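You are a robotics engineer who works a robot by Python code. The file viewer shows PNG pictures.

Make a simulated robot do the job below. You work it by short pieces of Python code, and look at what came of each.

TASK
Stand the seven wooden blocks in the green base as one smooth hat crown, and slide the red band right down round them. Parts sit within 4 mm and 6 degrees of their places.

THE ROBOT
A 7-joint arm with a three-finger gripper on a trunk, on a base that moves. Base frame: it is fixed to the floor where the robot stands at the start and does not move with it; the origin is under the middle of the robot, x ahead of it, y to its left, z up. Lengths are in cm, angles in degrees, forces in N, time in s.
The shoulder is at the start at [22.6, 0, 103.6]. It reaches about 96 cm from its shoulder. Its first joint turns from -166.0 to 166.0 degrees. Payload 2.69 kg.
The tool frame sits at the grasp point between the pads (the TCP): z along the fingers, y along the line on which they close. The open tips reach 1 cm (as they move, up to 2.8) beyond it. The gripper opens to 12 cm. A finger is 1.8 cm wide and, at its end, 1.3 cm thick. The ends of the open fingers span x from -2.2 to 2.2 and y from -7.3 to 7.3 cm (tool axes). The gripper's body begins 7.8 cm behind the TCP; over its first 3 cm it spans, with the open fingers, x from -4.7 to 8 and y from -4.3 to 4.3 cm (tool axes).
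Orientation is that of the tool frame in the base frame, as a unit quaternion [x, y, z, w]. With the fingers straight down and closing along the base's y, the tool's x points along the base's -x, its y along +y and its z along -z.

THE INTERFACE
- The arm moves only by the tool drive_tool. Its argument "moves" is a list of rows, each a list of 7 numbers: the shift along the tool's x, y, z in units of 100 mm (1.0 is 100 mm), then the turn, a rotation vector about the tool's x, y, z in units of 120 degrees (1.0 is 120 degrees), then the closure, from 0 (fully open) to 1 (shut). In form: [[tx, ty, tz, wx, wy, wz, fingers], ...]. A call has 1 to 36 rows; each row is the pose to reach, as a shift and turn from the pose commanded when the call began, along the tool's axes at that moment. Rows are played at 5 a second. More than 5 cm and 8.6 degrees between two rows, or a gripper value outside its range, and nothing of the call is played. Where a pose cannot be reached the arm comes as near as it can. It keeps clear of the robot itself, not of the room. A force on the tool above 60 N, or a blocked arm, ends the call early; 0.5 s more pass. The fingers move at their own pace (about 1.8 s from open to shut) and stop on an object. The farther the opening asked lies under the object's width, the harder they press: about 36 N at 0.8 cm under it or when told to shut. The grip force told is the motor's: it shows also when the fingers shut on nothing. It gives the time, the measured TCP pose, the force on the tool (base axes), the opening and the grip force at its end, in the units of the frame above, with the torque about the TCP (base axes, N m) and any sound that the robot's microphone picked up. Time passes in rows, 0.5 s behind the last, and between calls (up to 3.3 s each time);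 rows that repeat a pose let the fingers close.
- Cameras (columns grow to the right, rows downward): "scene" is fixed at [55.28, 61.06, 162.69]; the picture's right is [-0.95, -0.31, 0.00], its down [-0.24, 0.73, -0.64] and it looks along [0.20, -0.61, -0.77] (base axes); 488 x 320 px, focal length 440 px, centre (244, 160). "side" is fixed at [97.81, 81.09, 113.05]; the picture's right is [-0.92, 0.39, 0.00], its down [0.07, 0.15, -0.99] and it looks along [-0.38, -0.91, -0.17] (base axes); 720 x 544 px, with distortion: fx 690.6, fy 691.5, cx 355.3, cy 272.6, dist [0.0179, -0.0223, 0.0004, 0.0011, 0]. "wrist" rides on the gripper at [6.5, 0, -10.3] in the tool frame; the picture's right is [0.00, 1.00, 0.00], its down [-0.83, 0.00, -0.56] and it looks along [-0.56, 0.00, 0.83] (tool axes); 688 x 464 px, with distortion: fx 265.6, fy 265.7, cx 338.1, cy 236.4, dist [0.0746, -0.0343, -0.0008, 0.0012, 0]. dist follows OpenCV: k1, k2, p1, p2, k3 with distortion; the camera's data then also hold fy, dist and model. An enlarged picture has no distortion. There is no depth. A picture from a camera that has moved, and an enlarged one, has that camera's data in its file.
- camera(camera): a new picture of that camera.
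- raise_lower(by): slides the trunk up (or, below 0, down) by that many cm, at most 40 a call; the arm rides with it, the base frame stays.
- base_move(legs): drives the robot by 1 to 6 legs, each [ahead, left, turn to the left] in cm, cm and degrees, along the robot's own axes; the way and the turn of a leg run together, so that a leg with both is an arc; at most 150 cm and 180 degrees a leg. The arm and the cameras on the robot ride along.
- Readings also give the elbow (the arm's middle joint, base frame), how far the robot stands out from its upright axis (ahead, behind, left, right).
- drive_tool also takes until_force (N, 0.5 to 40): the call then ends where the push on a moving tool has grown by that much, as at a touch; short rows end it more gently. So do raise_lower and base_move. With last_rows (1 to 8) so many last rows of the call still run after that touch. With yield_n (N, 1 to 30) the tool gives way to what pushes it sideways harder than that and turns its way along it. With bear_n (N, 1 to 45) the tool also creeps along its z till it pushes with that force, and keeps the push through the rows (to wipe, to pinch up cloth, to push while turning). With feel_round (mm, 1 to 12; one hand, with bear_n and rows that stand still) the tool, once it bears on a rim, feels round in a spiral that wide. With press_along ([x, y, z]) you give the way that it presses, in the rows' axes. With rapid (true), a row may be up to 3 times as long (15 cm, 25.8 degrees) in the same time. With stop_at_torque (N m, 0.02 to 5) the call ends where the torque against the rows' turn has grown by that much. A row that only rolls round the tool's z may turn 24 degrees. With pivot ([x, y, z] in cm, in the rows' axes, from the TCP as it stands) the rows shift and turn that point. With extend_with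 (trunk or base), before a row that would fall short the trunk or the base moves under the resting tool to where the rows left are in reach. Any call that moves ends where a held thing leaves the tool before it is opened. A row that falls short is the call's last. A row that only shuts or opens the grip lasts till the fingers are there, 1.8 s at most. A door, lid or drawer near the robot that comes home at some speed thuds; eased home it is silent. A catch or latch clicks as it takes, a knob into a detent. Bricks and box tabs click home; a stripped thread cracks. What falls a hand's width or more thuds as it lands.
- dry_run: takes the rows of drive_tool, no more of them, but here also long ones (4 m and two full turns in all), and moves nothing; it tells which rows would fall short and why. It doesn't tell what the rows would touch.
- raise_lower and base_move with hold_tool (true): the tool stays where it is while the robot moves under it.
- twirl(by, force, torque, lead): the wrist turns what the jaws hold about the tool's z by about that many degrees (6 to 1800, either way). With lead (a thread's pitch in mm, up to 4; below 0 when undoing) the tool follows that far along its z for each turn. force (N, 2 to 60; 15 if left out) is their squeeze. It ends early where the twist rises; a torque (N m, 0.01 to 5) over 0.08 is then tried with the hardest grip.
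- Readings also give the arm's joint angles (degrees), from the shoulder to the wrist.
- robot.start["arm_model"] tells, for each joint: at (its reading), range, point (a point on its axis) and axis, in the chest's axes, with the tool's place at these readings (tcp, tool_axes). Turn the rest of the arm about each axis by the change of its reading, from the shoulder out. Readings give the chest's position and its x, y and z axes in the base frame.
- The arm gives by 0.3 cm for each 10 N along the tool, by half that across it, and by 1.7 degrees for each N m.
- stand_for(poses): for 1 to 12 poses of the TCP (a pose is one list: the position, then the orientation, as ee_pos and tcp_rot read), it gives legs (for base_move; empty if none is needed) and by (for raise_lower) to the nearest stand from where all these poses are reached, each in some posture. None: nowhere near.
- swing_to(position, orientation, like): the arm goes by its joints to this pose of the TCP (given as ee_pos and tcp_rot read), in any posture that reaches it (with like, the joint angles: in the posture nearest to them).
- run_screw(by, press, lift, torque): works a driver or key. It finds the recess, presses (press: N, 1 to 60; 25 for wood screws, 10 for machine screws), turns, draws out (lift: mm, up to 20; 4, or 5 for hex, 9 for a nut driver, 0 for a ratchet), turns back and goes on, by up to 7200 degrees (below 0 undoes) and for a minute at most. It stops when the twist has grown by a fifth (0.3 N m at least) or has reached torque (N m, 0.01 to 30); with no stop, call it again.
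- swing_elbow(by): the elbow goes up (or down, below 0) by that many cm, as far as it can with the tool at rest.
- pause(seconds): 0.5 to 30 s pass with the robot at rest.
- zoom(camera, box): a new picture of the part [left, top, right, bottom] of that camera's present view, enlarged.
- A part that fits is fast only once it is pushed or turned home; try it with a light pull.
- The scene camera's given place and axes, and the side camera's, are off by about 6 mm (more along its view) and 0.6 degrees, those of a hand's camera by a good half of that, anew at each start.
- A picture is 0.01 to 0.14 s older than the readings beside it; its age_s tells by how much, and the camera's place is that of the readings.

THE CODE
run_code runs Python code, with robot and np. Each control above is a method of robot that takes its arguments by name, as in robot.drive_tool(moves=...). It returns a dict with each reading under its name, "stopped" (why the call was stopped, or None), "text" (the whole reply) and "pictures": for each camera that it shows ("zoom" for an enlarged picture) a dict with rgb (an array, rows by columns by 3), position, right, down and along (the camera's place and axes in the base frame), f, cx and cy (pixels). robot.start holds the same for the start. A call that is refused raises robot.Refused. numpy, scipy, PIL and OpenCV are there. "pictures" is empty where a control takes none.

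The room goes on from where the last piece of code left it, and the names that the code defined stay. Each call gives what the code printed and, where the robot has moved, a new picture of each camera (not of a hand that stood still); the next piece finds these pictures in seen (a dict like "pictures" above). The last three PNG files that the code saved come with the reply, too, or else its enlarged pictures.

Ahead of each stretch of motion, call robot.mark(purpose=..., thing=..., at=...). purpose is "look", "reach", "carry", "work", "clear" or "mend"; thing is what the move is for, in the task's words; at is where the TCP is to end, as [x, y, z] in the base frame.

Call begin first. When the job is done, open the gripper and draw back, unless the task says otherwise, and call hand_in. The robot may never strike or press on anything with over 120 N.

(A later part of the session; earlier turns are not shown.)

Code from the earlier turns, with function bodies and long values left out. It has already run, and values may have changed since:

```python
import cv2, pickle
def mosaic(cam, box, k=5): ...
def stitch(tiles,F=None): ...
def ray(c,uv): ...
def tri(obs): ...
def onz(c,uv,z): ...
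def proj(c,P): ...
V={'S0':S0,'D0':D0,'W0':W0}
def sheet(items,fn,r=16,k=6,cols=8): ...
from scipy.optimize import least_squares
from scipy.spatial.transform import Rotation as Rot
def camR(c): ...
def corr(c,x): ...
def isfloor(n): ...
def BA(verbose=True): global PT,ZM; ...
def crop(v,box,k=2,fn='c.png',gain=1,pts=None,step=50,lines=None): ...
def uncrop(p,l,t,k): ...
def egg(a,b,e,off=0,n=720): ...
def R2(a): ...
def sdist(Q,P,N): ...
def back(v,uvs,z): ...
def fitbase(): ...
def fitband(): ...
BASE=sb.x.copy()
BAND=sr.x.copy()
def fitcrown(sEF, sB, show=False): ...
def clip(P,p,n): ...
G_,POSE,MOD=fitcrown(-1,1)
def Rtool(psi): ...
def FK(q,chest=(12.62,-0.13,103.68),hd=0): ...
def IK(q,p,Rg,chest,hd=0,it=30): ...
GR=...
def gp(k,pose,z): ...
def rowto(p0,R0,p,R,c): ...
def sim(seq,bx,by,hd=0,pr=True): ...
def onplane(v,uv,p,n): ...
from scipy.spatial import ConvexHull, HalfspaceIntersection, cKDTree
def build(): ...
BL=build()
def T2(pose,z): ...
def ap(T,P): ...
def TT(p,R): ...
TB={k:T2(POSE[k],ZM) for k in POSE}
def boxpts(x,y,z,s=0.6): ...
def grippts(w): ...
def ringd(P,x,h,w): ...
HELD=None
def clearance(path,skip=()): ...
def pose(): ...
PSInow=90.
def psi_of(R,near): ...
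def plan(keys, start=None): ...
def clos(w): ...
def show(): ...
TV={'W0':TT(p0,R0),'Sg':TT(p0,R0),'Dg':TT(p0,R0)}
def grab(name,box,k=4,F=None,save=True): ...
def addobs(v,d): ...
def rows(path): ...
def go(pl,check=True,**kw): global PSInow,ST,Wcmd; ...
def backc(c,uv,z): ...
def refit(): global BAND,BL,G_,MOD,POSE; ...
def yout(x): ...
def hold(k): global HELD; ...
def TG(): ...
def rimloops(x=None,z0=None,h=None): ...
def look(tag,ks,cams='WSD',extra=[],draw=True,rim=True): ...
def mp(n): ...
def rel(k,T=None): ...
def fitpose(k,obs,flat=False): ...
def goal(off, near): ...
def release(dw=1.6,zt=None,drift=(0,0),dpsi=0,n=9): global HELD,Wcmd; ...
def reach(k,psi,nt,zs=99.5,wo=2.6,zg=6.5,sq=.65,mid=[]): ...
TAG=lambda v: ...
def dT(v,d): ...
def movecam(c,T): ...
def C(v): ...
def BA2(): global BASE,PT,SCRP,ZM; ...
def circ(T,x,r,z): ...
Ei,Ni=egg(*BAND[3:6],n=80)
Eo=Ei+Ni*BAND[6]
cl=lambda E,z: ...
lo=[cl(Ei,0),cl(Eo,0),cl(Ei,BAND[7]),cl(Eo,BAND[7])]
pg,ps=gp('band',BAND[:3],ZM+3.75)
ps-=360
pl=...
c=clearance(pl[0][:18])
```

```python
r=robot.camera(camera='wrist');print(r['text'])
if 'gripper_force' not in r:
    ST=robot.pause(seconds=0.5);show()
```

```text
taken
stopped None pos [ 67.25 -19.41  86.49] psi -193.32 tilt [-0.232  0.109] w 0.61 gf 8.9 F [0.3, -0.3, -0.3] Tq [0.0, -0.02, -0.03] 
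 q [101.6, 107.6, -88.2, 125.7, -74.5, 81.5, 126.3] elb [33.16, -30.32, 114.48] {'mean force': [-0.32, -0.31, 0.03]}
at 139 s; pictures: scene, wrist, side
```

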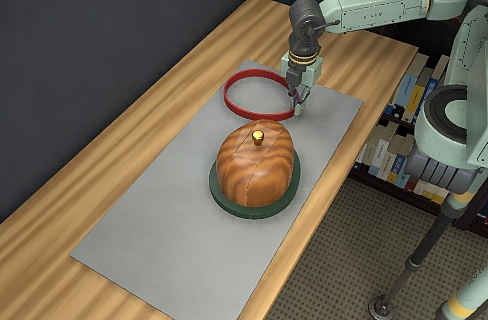

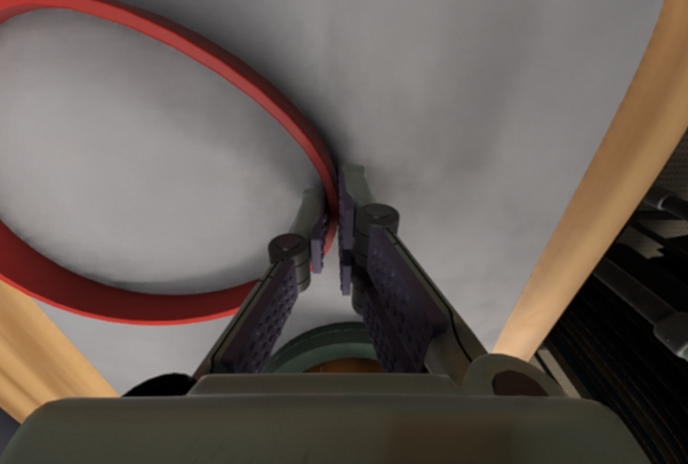

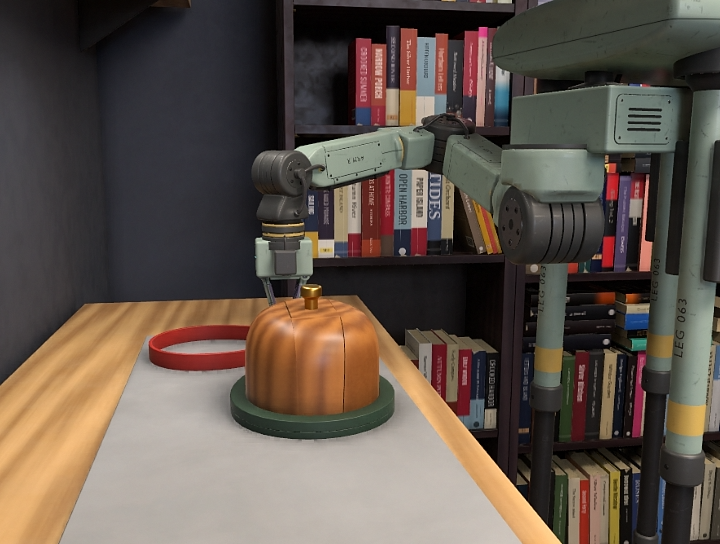

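```python
print([r[6] for r in rows(pl[0])][-6:])
ST=robot.drive_tool(moves=[[0,0,0,0,0,0,1.0]]);show()
```

```text
[0.8154679182608752, 0.85, 0.9047619047619048, 0.969047619047619, 1.0, 1.0]
stopped None pos [ 67.25 -19.41  86.49] psi -193.32 tilt [-0.232  0.109] w 0.61 gf 8.3 F [-1.3, -0.7, 0.2] Tq [0.0, 0.01, -0.06] 
 q [101.6, 107.6, -88.2, 125.7, -74.5, 81.5, 126.3] elb [33.16, -30.32, 114.48] {'mean force': [-0.11, -0.57, -0.43], "joints allow a turn about the tool's z of": [40.0, -300.0]}
at 139 s; pictures: scene, wrist, side
```

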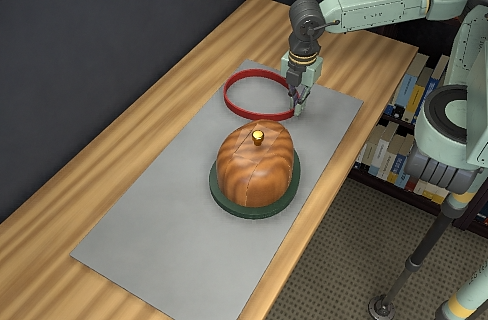

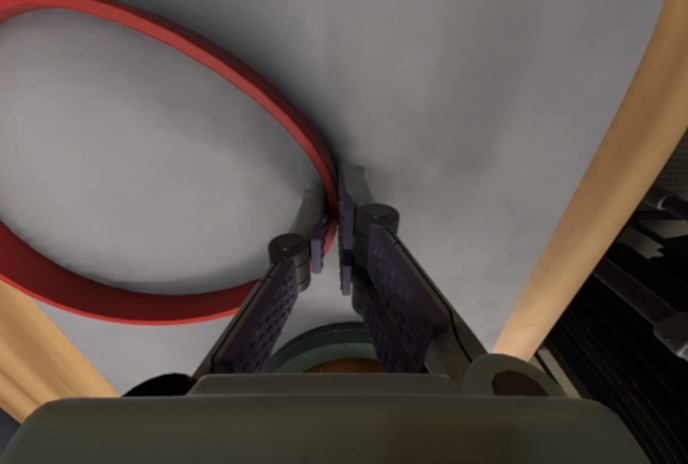

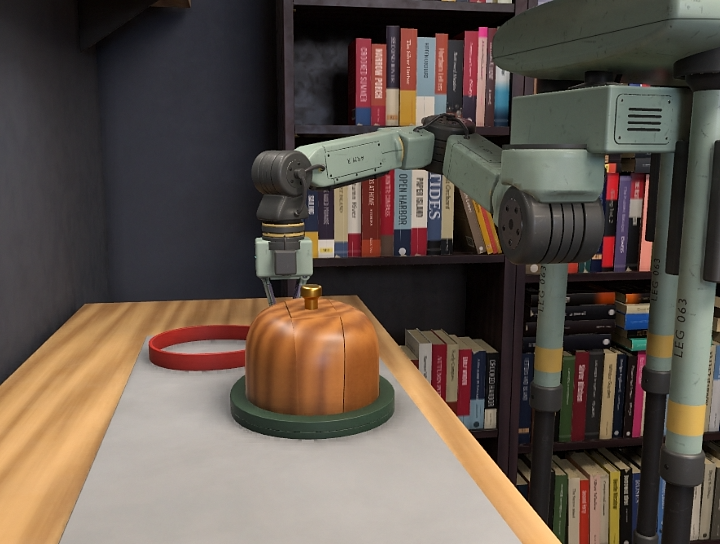

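```python
robot.mark(purpose='mend',thing='red band',at=list(pose()[0]))
ST=robot.drive_tool(moves=[[0,0,0,0,0,0,clos(1.5)],[0,0,0,0,0,0,1.0]]);show()
```

```text
stopped None pos [ 67.25 -19.41  86.48] psi -193.49 tilt [-0.071  0.09 ] w 0.59 gf 35.0 F [-1.3, -0.3, 0.8] Tq [-0.04, 0.0, -0.06] 
 q [101.6, 107.6, -88.2, 125.7, -74.5, 81.4, 126.4] elb [33.16, -30.32, 114.48] {'mean force': [-0.02, -0.02, 0.19], "joints allow a turn about the tool's z of": [40.0, -300.0]}
at 141 s; pictures: scene, wrist, side
```

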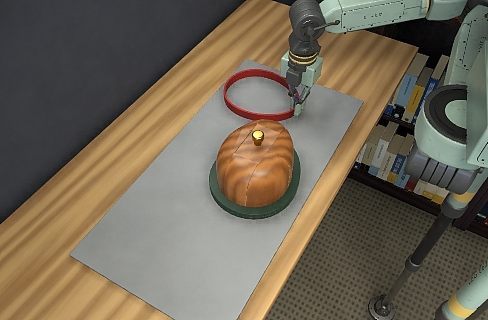

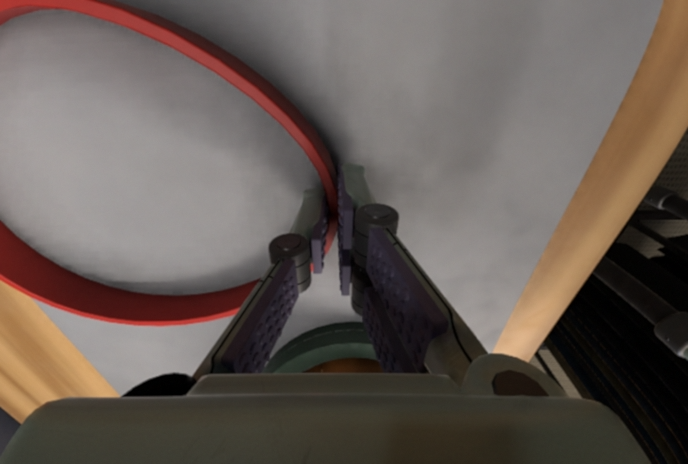

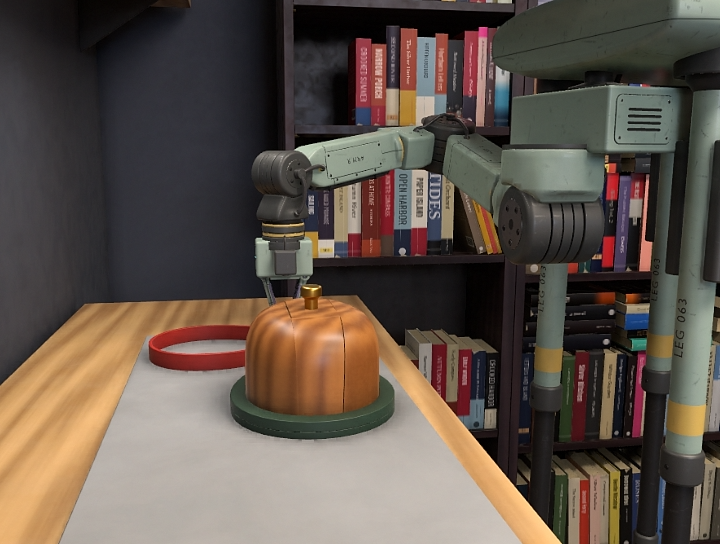

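```python
TB['band']=T2(BAND[:3],ZM)@TT([-.18,0,0],np.eye(3));hold('band');del TB['band']
Wcmd=0.
p,R=pose();g=goal([0,0,12.2],-102);print(g)
pl=plan([(2,p[0],p[1],p[2]+2,psi_of(R,-193),None),(6,p[0]+.1,p[1]+1.3,p[2]+13,-183,None),(10,None,None,p[2]+17.8,None,None),(16,None,None,p[2]+17.4,None,None),(20,g[0],g[1],None,g[3],None),(22,*g,0)])
c=clearance(pl[0]);print(c,set(r[6] for r in rows(pl[0])))
assert min([v[0] for v in c.values()]+[9])>1.5
robot.mark(purpose='carry',thing='red band',at=list(goal([0,0,8.4],-102)[:3]))
go(pl)
look('24',['band'],rim=False)
```

```text
(68.7155546400264, -6.534176314858355, 99.48271362749131, -102.58232931645917)
rows 22 max step 3.27 7.85
{('held', 'F'): (2.48, 22), ('held', 'G'): (2.38, 22)} {1.0}
every row is in reach
stopped None pos [68.59 -6.61 99.57] psi -102.52 tilt [ 0.215 -0.139] w 0.59 gf 34.6 F [-0.1, 0.7, -1.7] Tq [-0.07, 0.01, 0.01] 
 q [86.6, 107.2, -64.4, 126.5, -60.9, 99.0, 58.4] elb [41.93, -29.77, 115.66] {"joints allow a turn about the tool's z of": [20.0, -230.0]}
at 146 s; pictures: scene, wrist, side, W24.png, S24.png, D24.png
```

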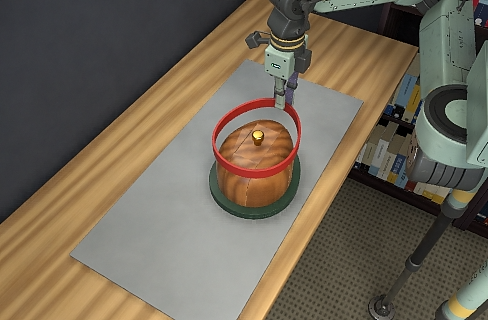

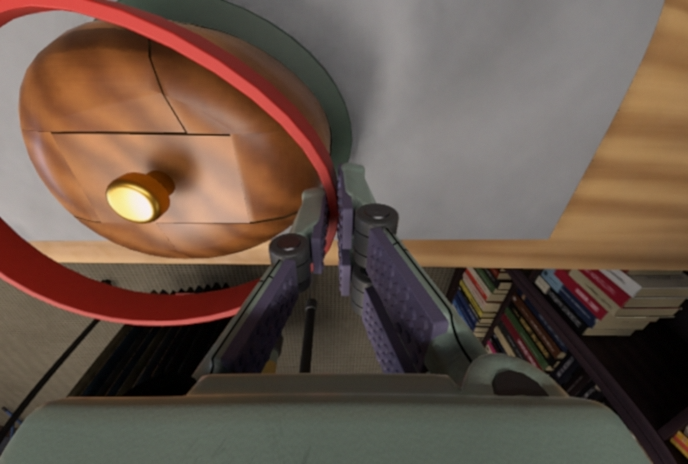

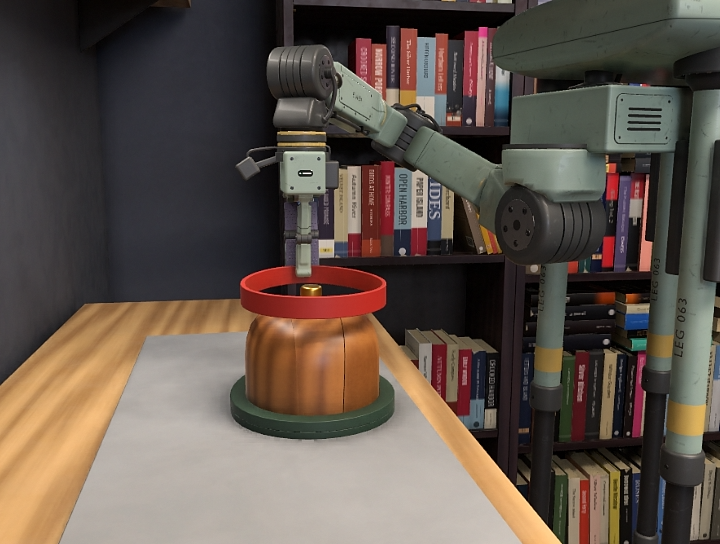

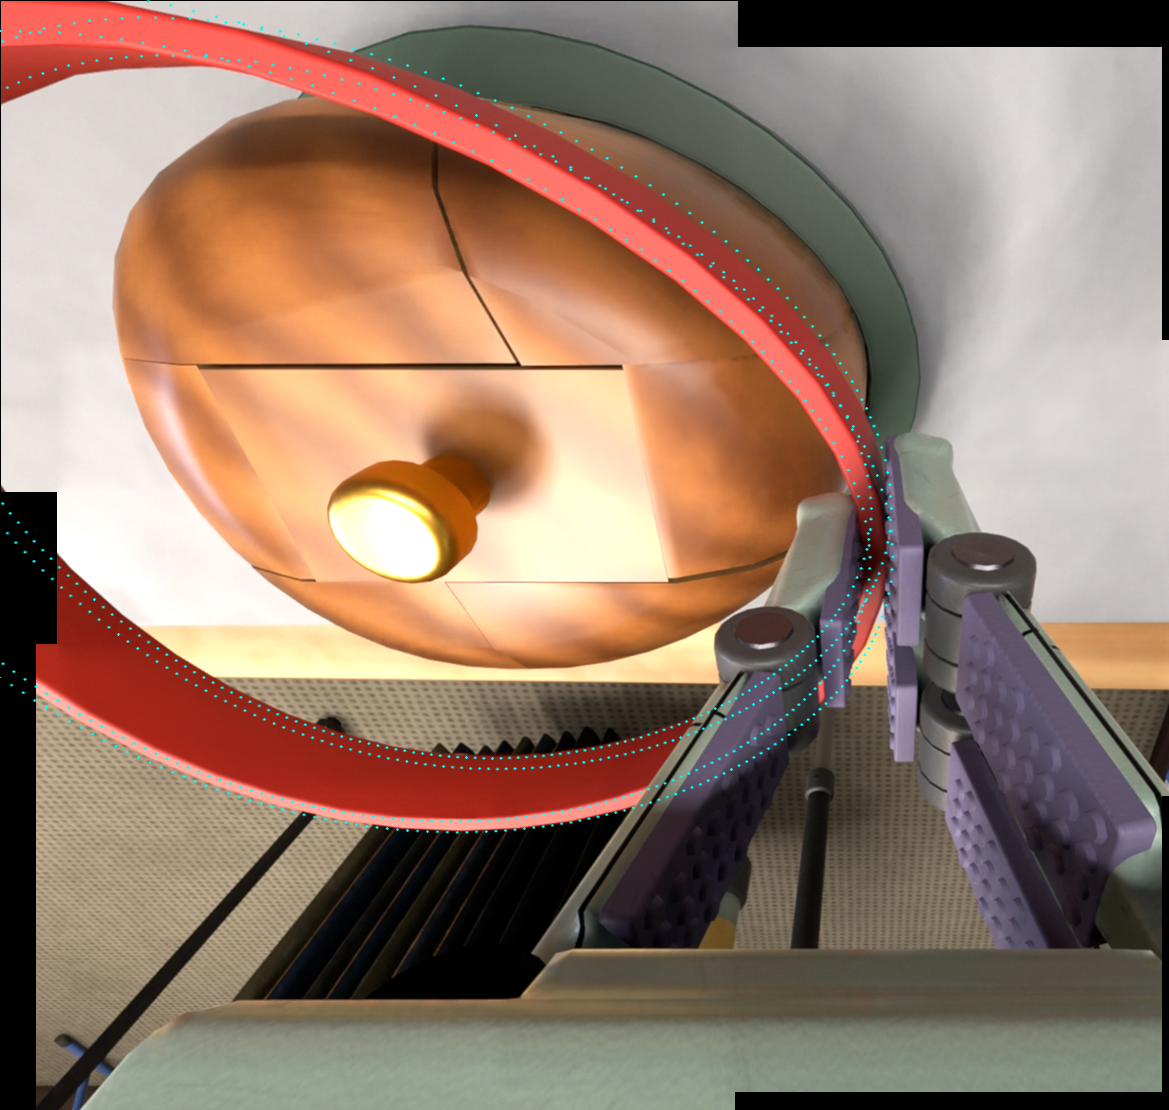

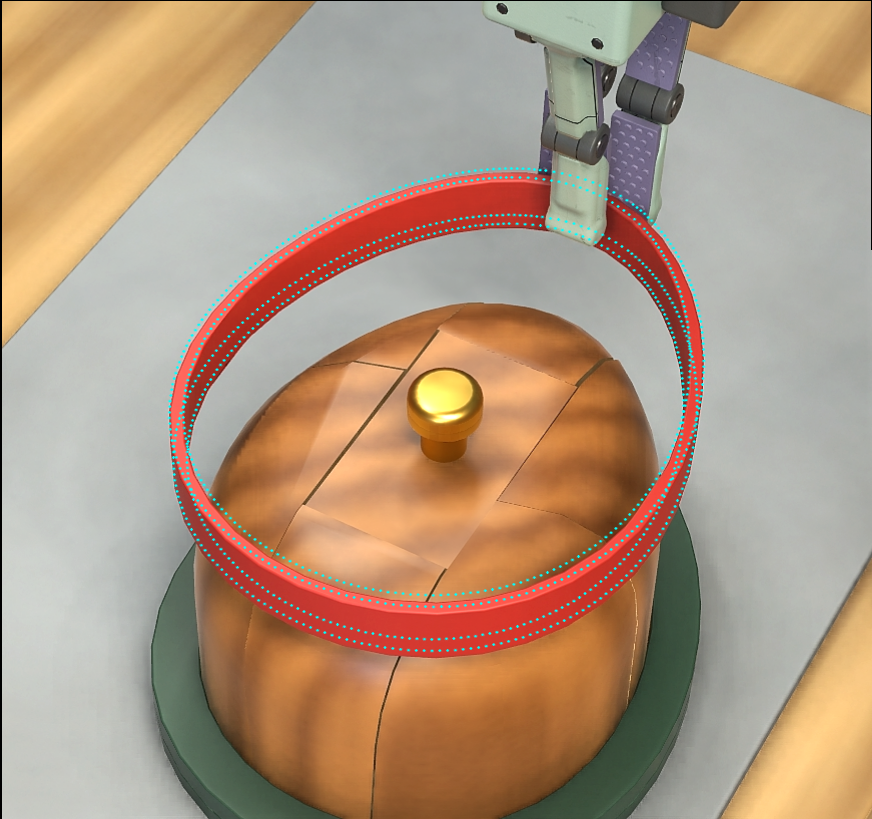

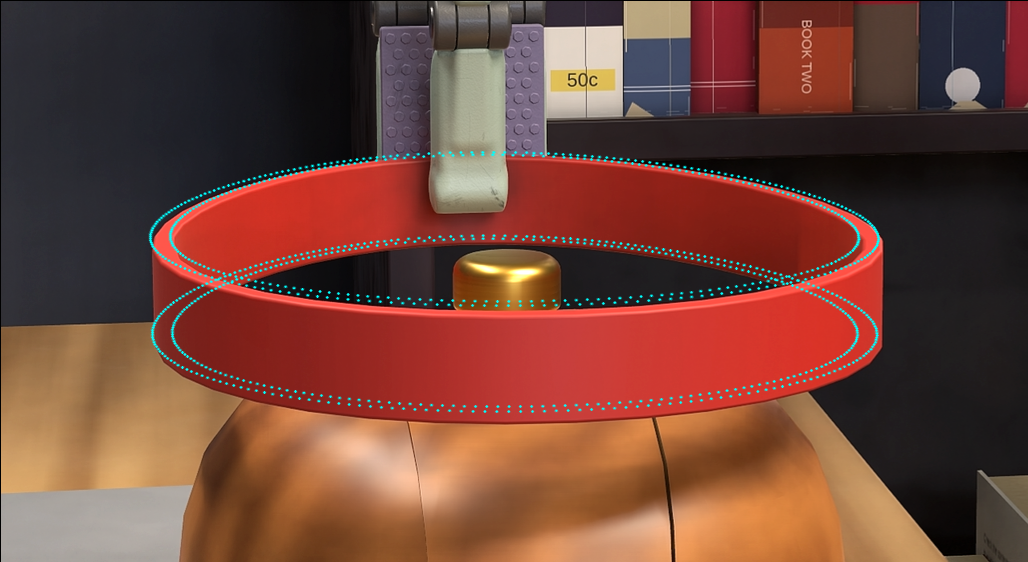

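```python
def fitring(views,T0,flat=False):
    E,N=egg(*BAND[3:6],n=120);Eo=E+N*BAND[6];h=BAND[7];L=[np.c_[e,np.full(120,z)] for e,z in((E,0),(E,h),(Eo,0),(Eo,h))]
    data=[]
    for v in views:
        im=V[v]['rgb'].astype(float);r,g,b=im.transpose(2,0,1);m=((r>2.0*g)&((g-b)<.13*r)&(r>45)).astype(np.uint8)
        m=cv2.morphologyEx(m,cv2.MORPH_OPEN,np.ones((3,3)));cs=cv2.findContours(m,cv2.RETR_LIST,cv2.CHAIN_APPROX_NONE)[0]
        data.append((C(v),np.vstack([c[:,0] for c in cs if len(c)>150])[::4]+.5))
    def Tx(x): return T0@TT(x[:3],Rot.from_rotvec(np.radians(x[3:6])).as_matrix())
    def ds(x):
        o=[]
        for c,q in data:
            P=[proj(c,ap(Tx(x),l)) for l in L];sd=lambda p:(lambda e:(q@e[:,:2].T+e[:,2]).max(1))(ConvexHull(p).equations)
            o.append(np.maximum(sd(np.vstack(P[2:])),-np.maximum(sd(P[0]),sd(P[1])))+x[6])
        return np.concatenate(o)
    x=np.zeros(7)
    for th in(16,5,3):
        ok=np.abs(ds(x))<th;s=least_squares(lambda x:np.r_[ds(x)[ok],x*.3],x,loss='soft_l1',diff_step=None);x=s.x
    T=Tx(x);D=np.linalg.inv(TG())@T;print('delta',x,'n',ok.sum(),len(ok),'rms',s.fun.std().round(2),'rel centre',D[:3,3],np.degrees(Rot.from_matrix(D[:3,:3]).as_rotvec()));return T
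Tb=fitring(['S24','D24'],TT(*pose())@HELD[1]);HELD[1]=np.linalg.inv(TT(*pose()))@Tb
print(HELD[1])
for n,uv in [('KC left',(304,506)),('KC right',(445,569)),('KB left',(439,330)),('KB right',(577,386)),('EF',(497,500)),('AG',(404,370))]:
    print(n,ap(np.linalg.inv(TG()),onz(C('S24'),np.array(uv)+.5,ZM+.8+10.97)))
print({k:MOD[k] for k in('Kt1','Kt2','Kt4','Kt3','Etc','Atc')})
```

```text
delta [-0.106 -0.061 -0.143 -0.189 -0.304  0.793 -0.173] n 1321 1651 rms 0.89 rel centre [ 0.001 -0.164 12.144] [ 0.123 -0.308  0.859]
[[  0.022   1.      0.002  -0.108]
 [  1.     -0.022  -0.004 -10.208]
 [ -0.004   0.002  -1.      3.826]
 [  0.      0.      0.      1.   ]]
KC left [-5.042  2.72  10.967]
KC right [-5.058 -2.735 10.967]
KB left [ 4.411  2.734 10.967]
KB right [ 4.442 -2.787 10.967]
EF [-1.566 -2.819 10.967]
AG [ 2.092  2.863 10.967]
{'Kt1': array([-4.923,  2.747]), 'Kt2': array([-4.923, -2.747]), 'Kt4': array([4.537, 2.747]), 'Kt3': array([ 4.537, -2.747]), 'Etc': array([-1.482, -2.747]), 'Atc': array([2.137, 2.747])}
at 146 s; pictures: none, as the robot has not moved
```

```python
o=[-.07,0]
pl=plan([(3,*goal(o+[10.8],-102),None),(8,*goal(o+[8.5],-102),0)]);print(clearance(pl[0]),set(r[6] for r in rows(pl[0])))
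robot.mark(purpose='work',thing='red band',at=list(pl[0][-1][0]))
go(pl,until_force=5)
look('25',['band'],'SD',rim=False,draw=False)
Tb=fitring(['S25','D25'],TT(*pose())@HELD[1])
```

```text
rows 8 max step 0.61 0.41
{('held', 'A'): (0.53, 8), ('held', 'B'): (0.67, 8), ('held', 'E'): (0.62, 8), ('held', 'F'): (0.51, 8), ('held', 'G'): (0.58, 8), ('grip', 'F'): (1.65, 8), ('grip', 'G'): (1.61, 8), ('held', 'C'): (0.73, 8), ('grip', 'B'): (0.22, 8)} {1.0}
every row is in reach
stopped None pos [68.65 -6.48 95.85] psi -102.86 tilt [-0.228  0.026] w 0.59 gf 35.1 F [0.1, 0.1, -1.2] Tq [-0.11, 0.0, 0.02] 
 q [86.6, 105.1, -69.1, 129.4, -64.9, 95.9, 59.6] elb [42.03, -30.2, 114.44] {"joints allow a turn about the tool's z of": [40.0, -240.0]}
delta [ 0.072  0.064  0.093  0.119 -0.087 -0.34   0.159] n 1178 1461 rms 0.85 rel centre [-0.073 -0.038  8.528] [-0.225 -0.324  0.179]
at 148 s; pictures: scene, wrist, side, S25.png, D25.png
```

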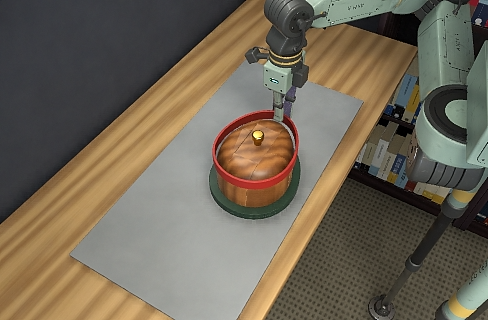

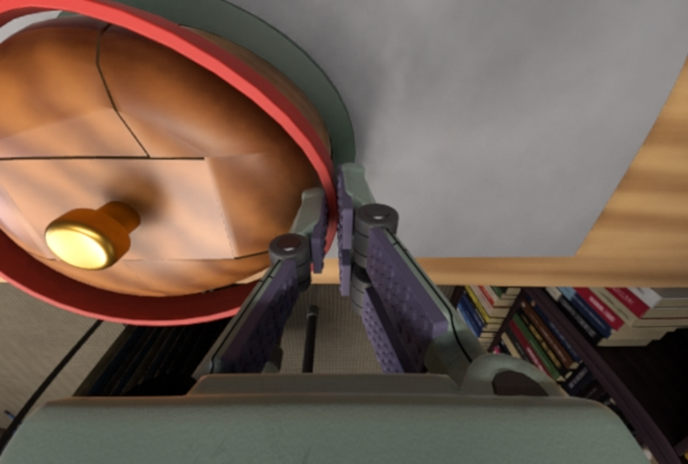

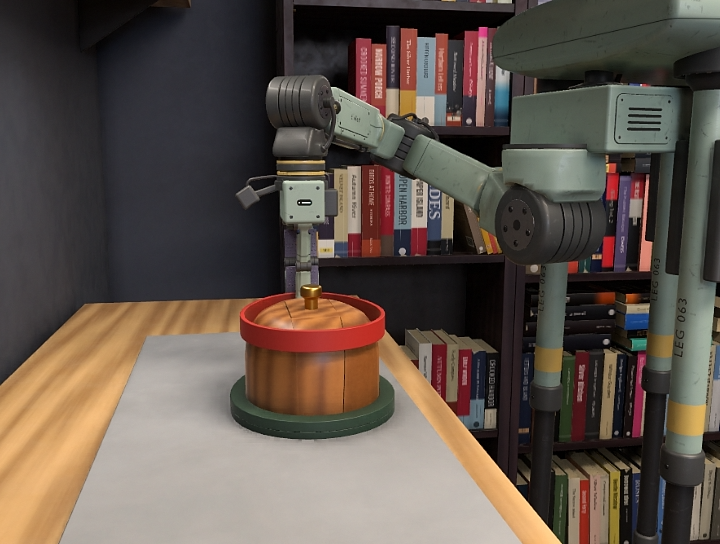

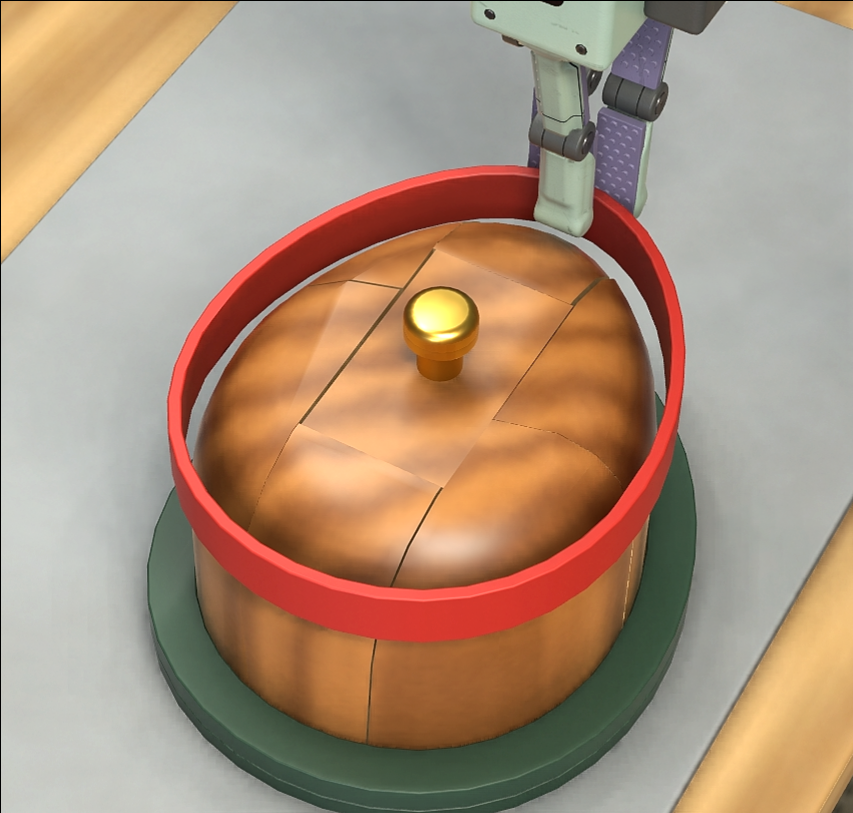

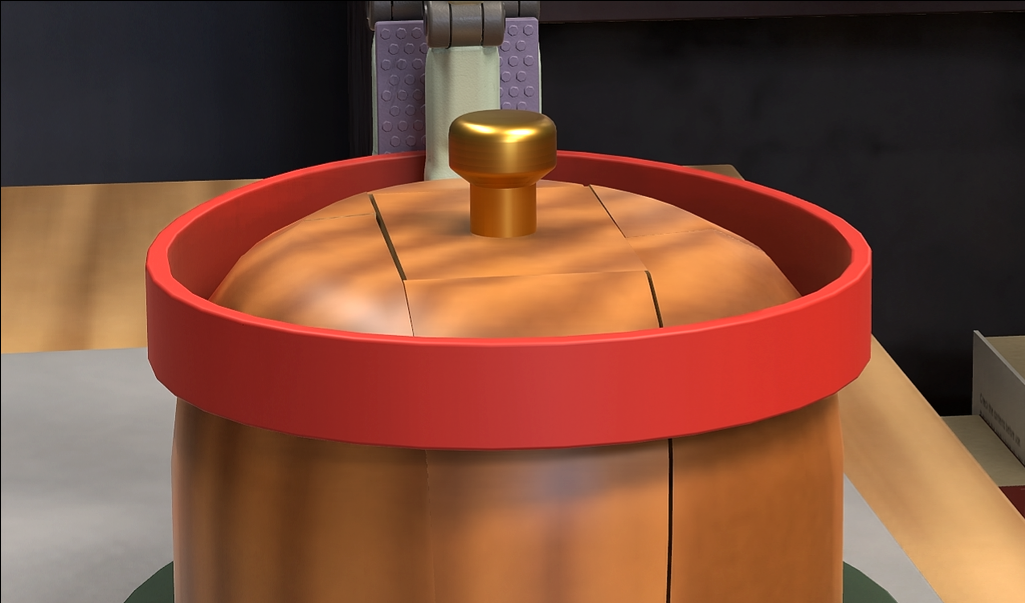

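```python
robot.mark(purpose='clear',thing='red band',at=list(pose()[0]))
ST=robot.drive_tool(moves=[[0,0,0,0,0,0,clos(1.35)]]);Wcmd=1.35;show();HELD=None
BAND[:3]=BASE[:3]
TB['band']=T2(BASE[:3],ZM+BASE[7]);look('26',['band','K'],rim=False,draw=False);Tb=TB.pop('band')
```

```text
stopped None pos [68.56 -6.48 95.91] psi -102.86 tilt [-0.241 -0.088] w 1.37 gf 0.0 F [-0.1, -1.2, 2.1] Tq [-0.01, 0.01, 0.02] 
 q [86.6, 105.1, -69.1, 129.3, -64.9, 96.0, 59.6] elb [41.64, -29.97, 114.2] {'mean force': [-0.3, -0.6, 0.19], "joints allow a turn about the tool's z of": [40.0, -240.0]}
at 148 s; pictures: scene, wrist, side, W26.png, S26.png, D26.png
```

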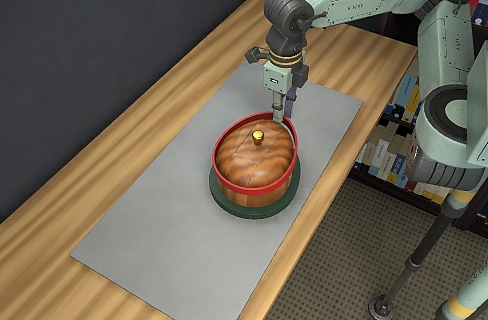

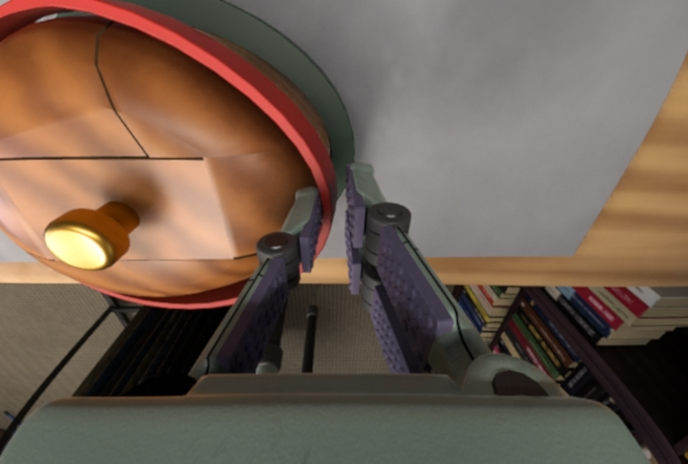

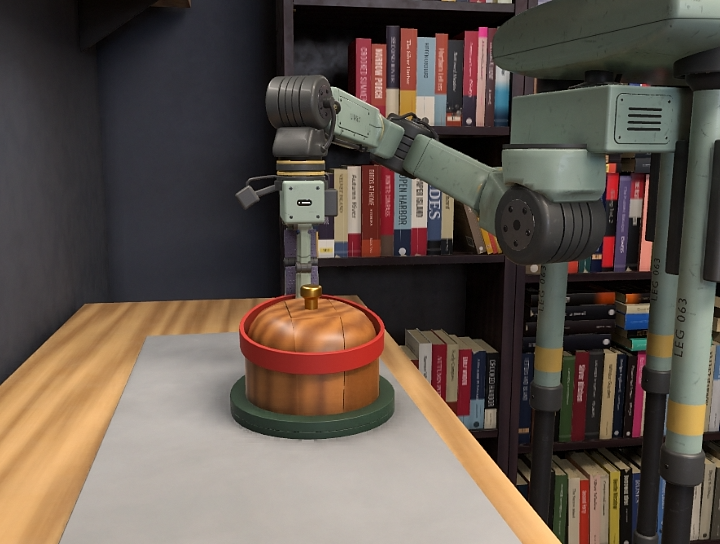

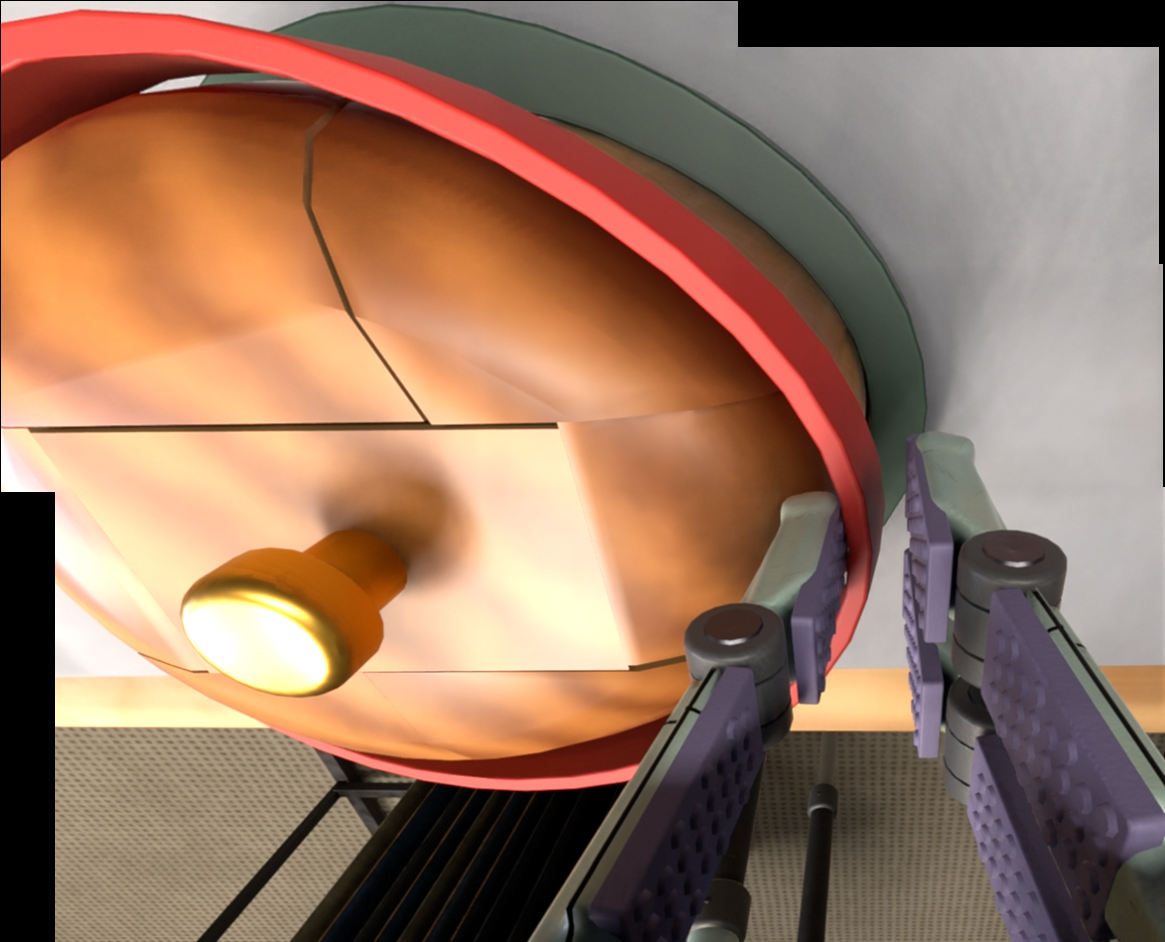

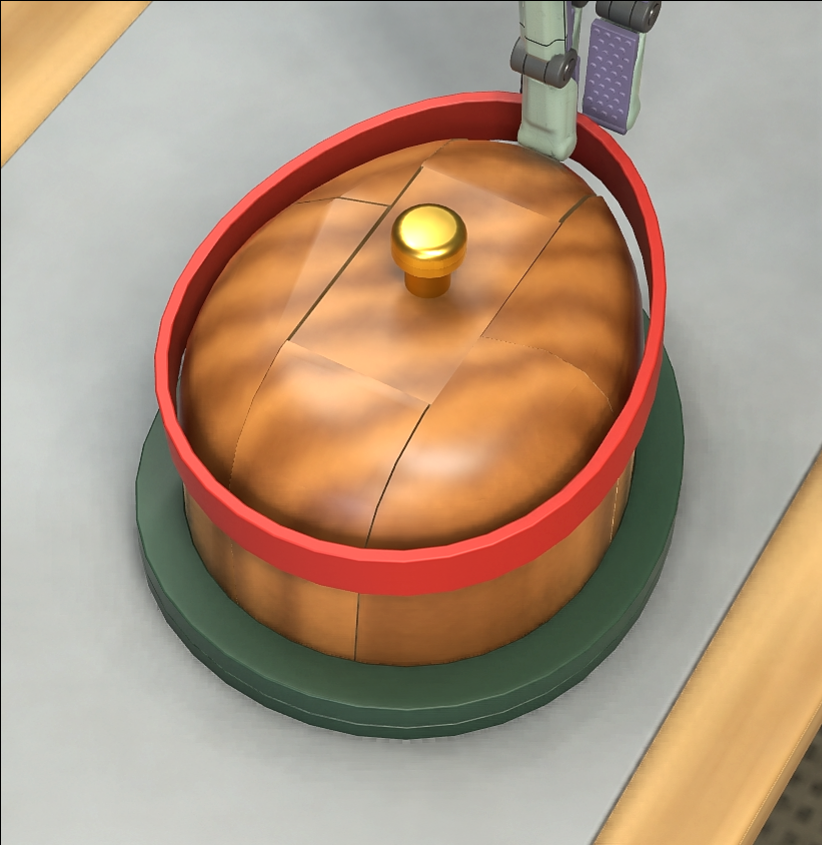

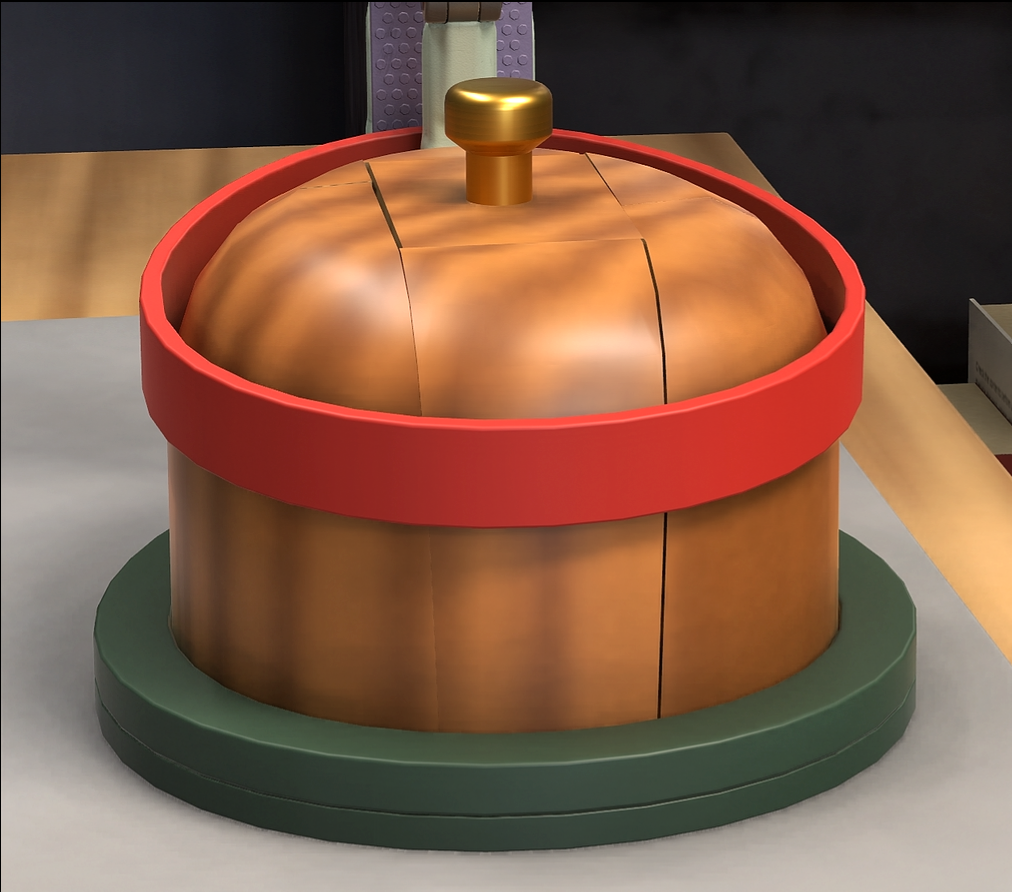

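```python
T0=TG()@TT([-.15,0,7.1],Rot.from_euler('y',-7.5,degrees=True).as_matrix())
Tb=fitring(['S26','D26'],T0);Tb=fitring(['S26','D26'],Tb)
D=np.linalg.inv(TG())@Tb;a=BAND[3]
print('near top/bottom, far top/bottom',ap(D,[[a,0,2.29],[a,0,0],[-a,0,2.29],[-a,0,0]]))
Tt=np.linalg.inv(TG())@TT(*pose());print('inner pad tip, back',ap(Tt,[[0,-.68,2.7],[0,-1.98,2.7],[0,.68,2.7]]))
P=ap(TT(*pose()),grippts(1.37));print({k:(ap(np.linalg.inv(TB[k]),P)@BL[k]['eq'][:,:3].T+BL[k]['eq'][:,3]).max(1).min().round(2) for k in 'BFG'})
```

```text
delta [ 0.148  0.032  0.098 -0.439  0.633 -0.211  0.271] n 1128 1513 rms 0.77 rel centre [-0.016  0.032  7.217] [-0.424 -6.867 -0.239]
delta [-0.    -0.    -0.    -0.     0.    -0.     0.271] n 1128 1513 rms 0.77 rel centre [-0.016  0.032  7.217] [-0.424 -6.867 -0.24 ]
near top/bottom, far top/bottom [[  9.513   0.012  10.671]
 [  9.786  -0.005   8.398]
 [-10.092   0.086   8.31 ]
 [ -9.818   0.069   6.036]]
inner pad tip, back [[ 9.409 -0.197  9.624]
 [ 8.109 -0.181  9.621]
 [10.769 -0.214  9.627]]
{'B': np.float64(-0.12), 'F': np.float64(1.66), 'G': np.float64(1.78)}
at 148 s; pictures: none, as the robot has not moved
```

```python
p,R=pose();ps=psi_of(R,PSInow);ux=TG()[:3,0];uz=np.array([0,0,1.])
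path=[(p-1.2*ux+1.4*uz,R,1.35),(p-1.8*ux+2.6*uz,R,1.35)]
robot.mark(purpose='clear',thing='red band',at=list(path[-1][0]))
go((path,ps))
def lookband(tag,cams='WSD'):
    TB['band']=T2(BASE[:3],ZM+BASE[7]);look(tag,['band','K'],cams,rim=False,draw=False);del TB['band']
lookband('27')
```

```text
every row is in reach
stopped None pos [68.98 -4.7  98.35] psi -102.86 tilt [-0.127 -0.101] w 1.42 gf 0.0 F [-0.2, -0.9, -1.0] Tq [0.0, 0.02, 0.02] 
 q [84.2, 107.7, -66.3, 127.6, -61.3, 96.9, 61.7] elb [43.23, -29.38, 115.84] {"joints allow a turn about the tool's z of": [20.0, -240.0]}
at 149 s; pictures: scene, wrist, side, W27.png, S27.png, D27.png
```

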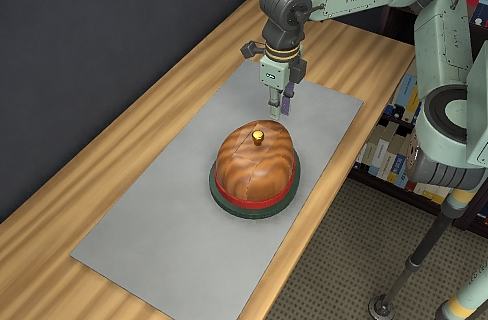

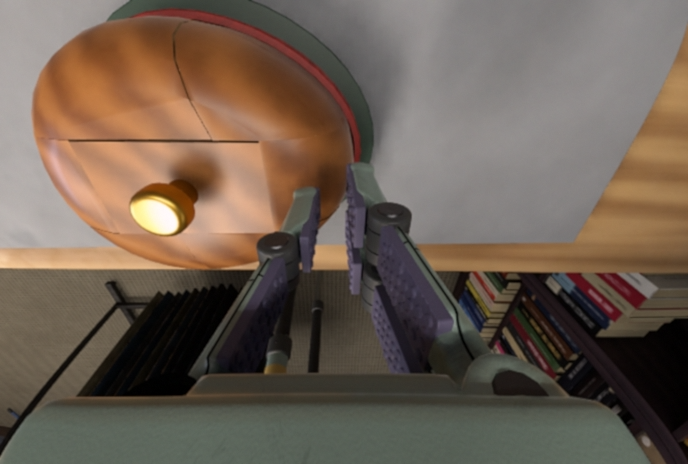

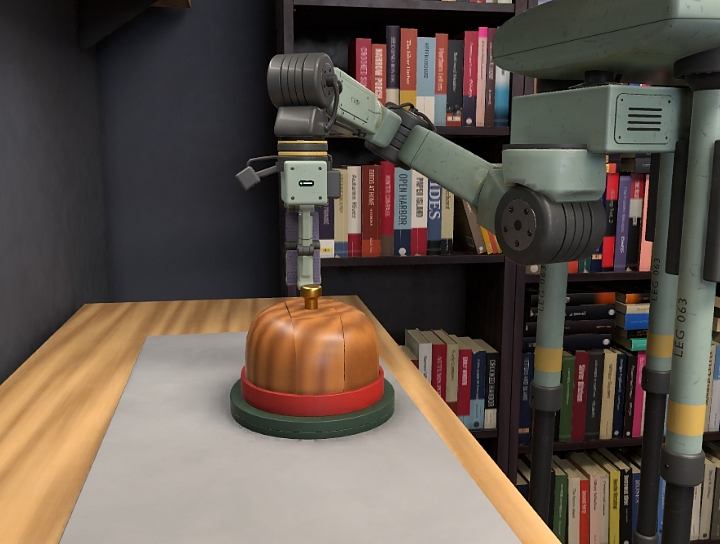

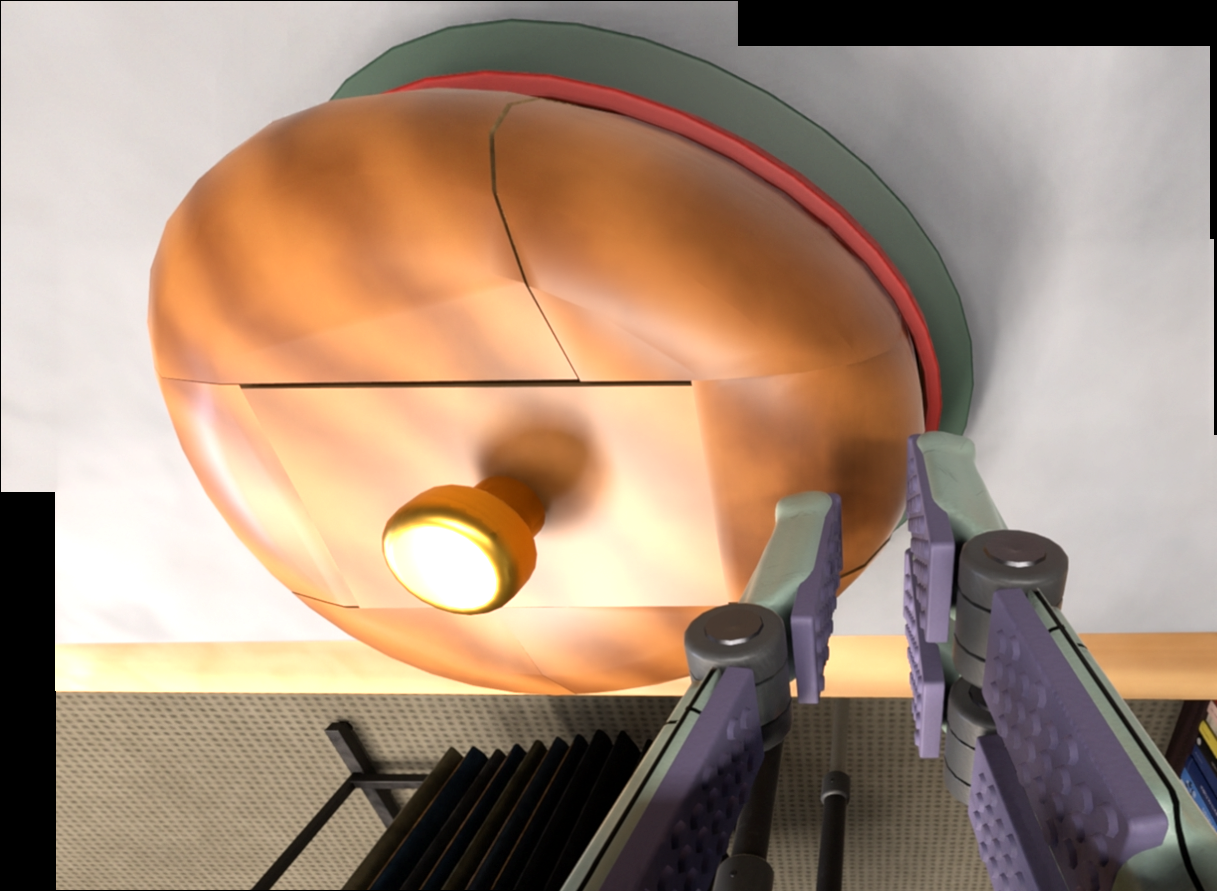

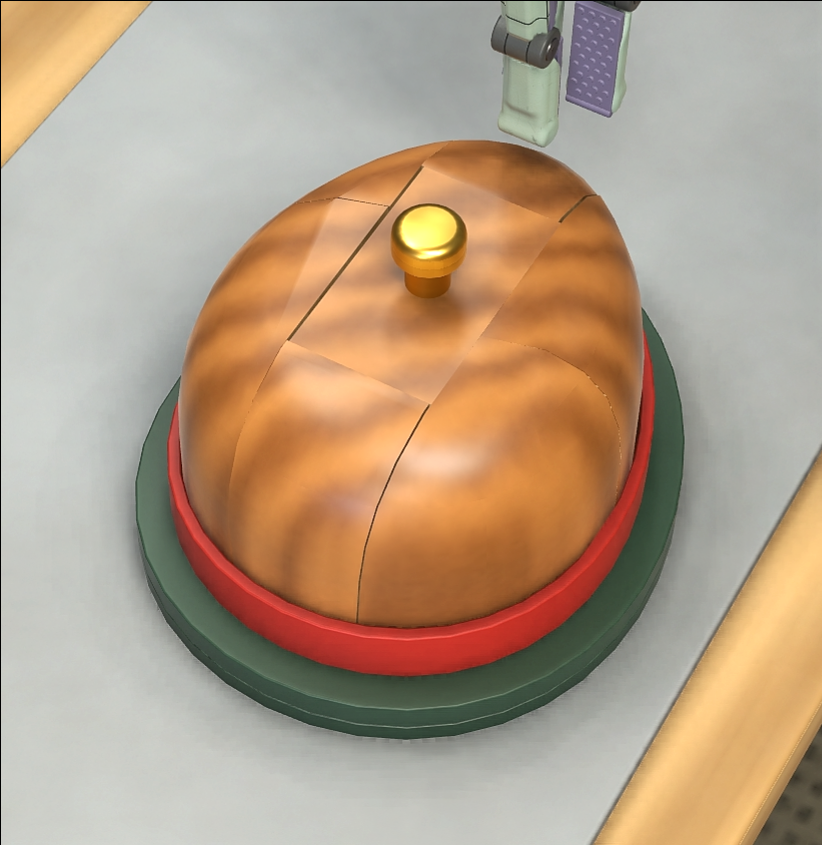

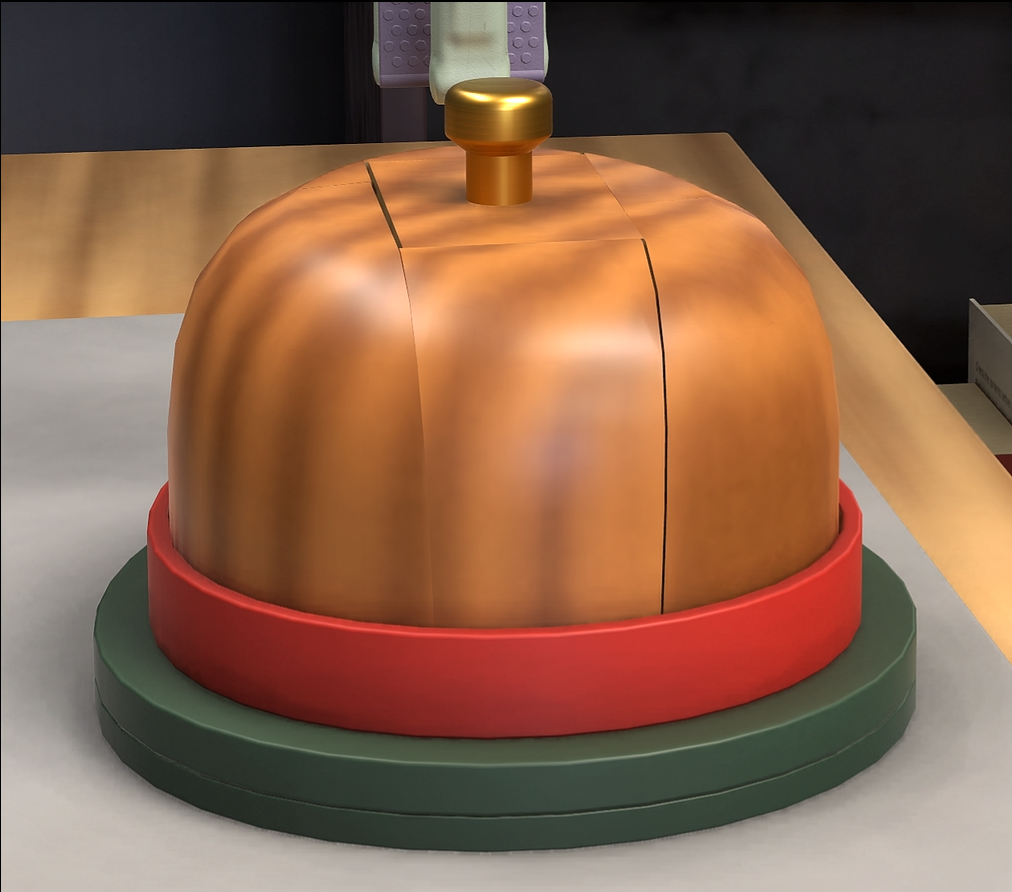

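```python
p,R=pose();ps=psi_of(R,PSInow)
pl=plan([(3,None,None,p[2]+3.5,None,3),(11,65,-17,107,ps,12)]);print(clearance(pl[0]))
robot.mark(purpose='clear',thing='hat crown with the red band',at=[65,-17,107])
go(pl)
Tn=T2(BASE[:3],ZM+BASE[7]);ex=[ap(Tn,BL['band']['loops'][i]) for i in(1,3)]
TB['band']=Tn;lo_=BL['band']['loops'];lk=BL['K']['loops'];BL['band']['loops']=[];BL['K']['loops']=[]
look('28',['band','K'],extra=ex,rim=False);del TB['band'];BL['band']['loops']=lo_;BL['K']['loops']=lk
for n,uv,m in [('KC left',(288,341),'Kt1'),('KC right',(429,404),'Kt2'),('KB left',(423,166),'Kt4'),('KB right',(560,222),'Kt3'),('EF',(482,337),'Etc'),('AG',(388,207),'Atc')]:
    print(n,ap(np.linalg.inv(TG()),onz(C('S27'),np.array(uv)+.5,ZM+.8+10.97))[:2]-MOD[m])
```

```text
rows 11 max step 1.96 0.0
{('grip', 'B'): (1.92, 1), ('grip', 'F'): (1.94, 1), ('grip', 'G'): (2.15, 1), ('grip', 'K'): (1.94, 1)}
every row is in reach
stopped None pos [ 64.99 -17.19 107.21] psi -102.74 tilt [-0.215  0.139] w 11.99 gf 0.0 F [-0.9, 1.1, -0.1] Tq [-0.02, -0.02, 0.01] 
 q [100.5, 110.3, -57.8, 115.2, -56.2, 107.9, 38.8] elb [33.45, -29.29, 117.91] {"joints allow a turn about the tool's z of": [0.0, -210.0]}
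KC left [-0.08  -0.001]
KC right [-0.098  0.029]
KB left [-0.113 -0.01 ]
KB right [-0.099 -0.013]
EF [-0.1   -0.127]
AG [-0.077  0.096]
at 152 s; pictures: scene, wrist, side, W28.png, S28.png, D28.png
```

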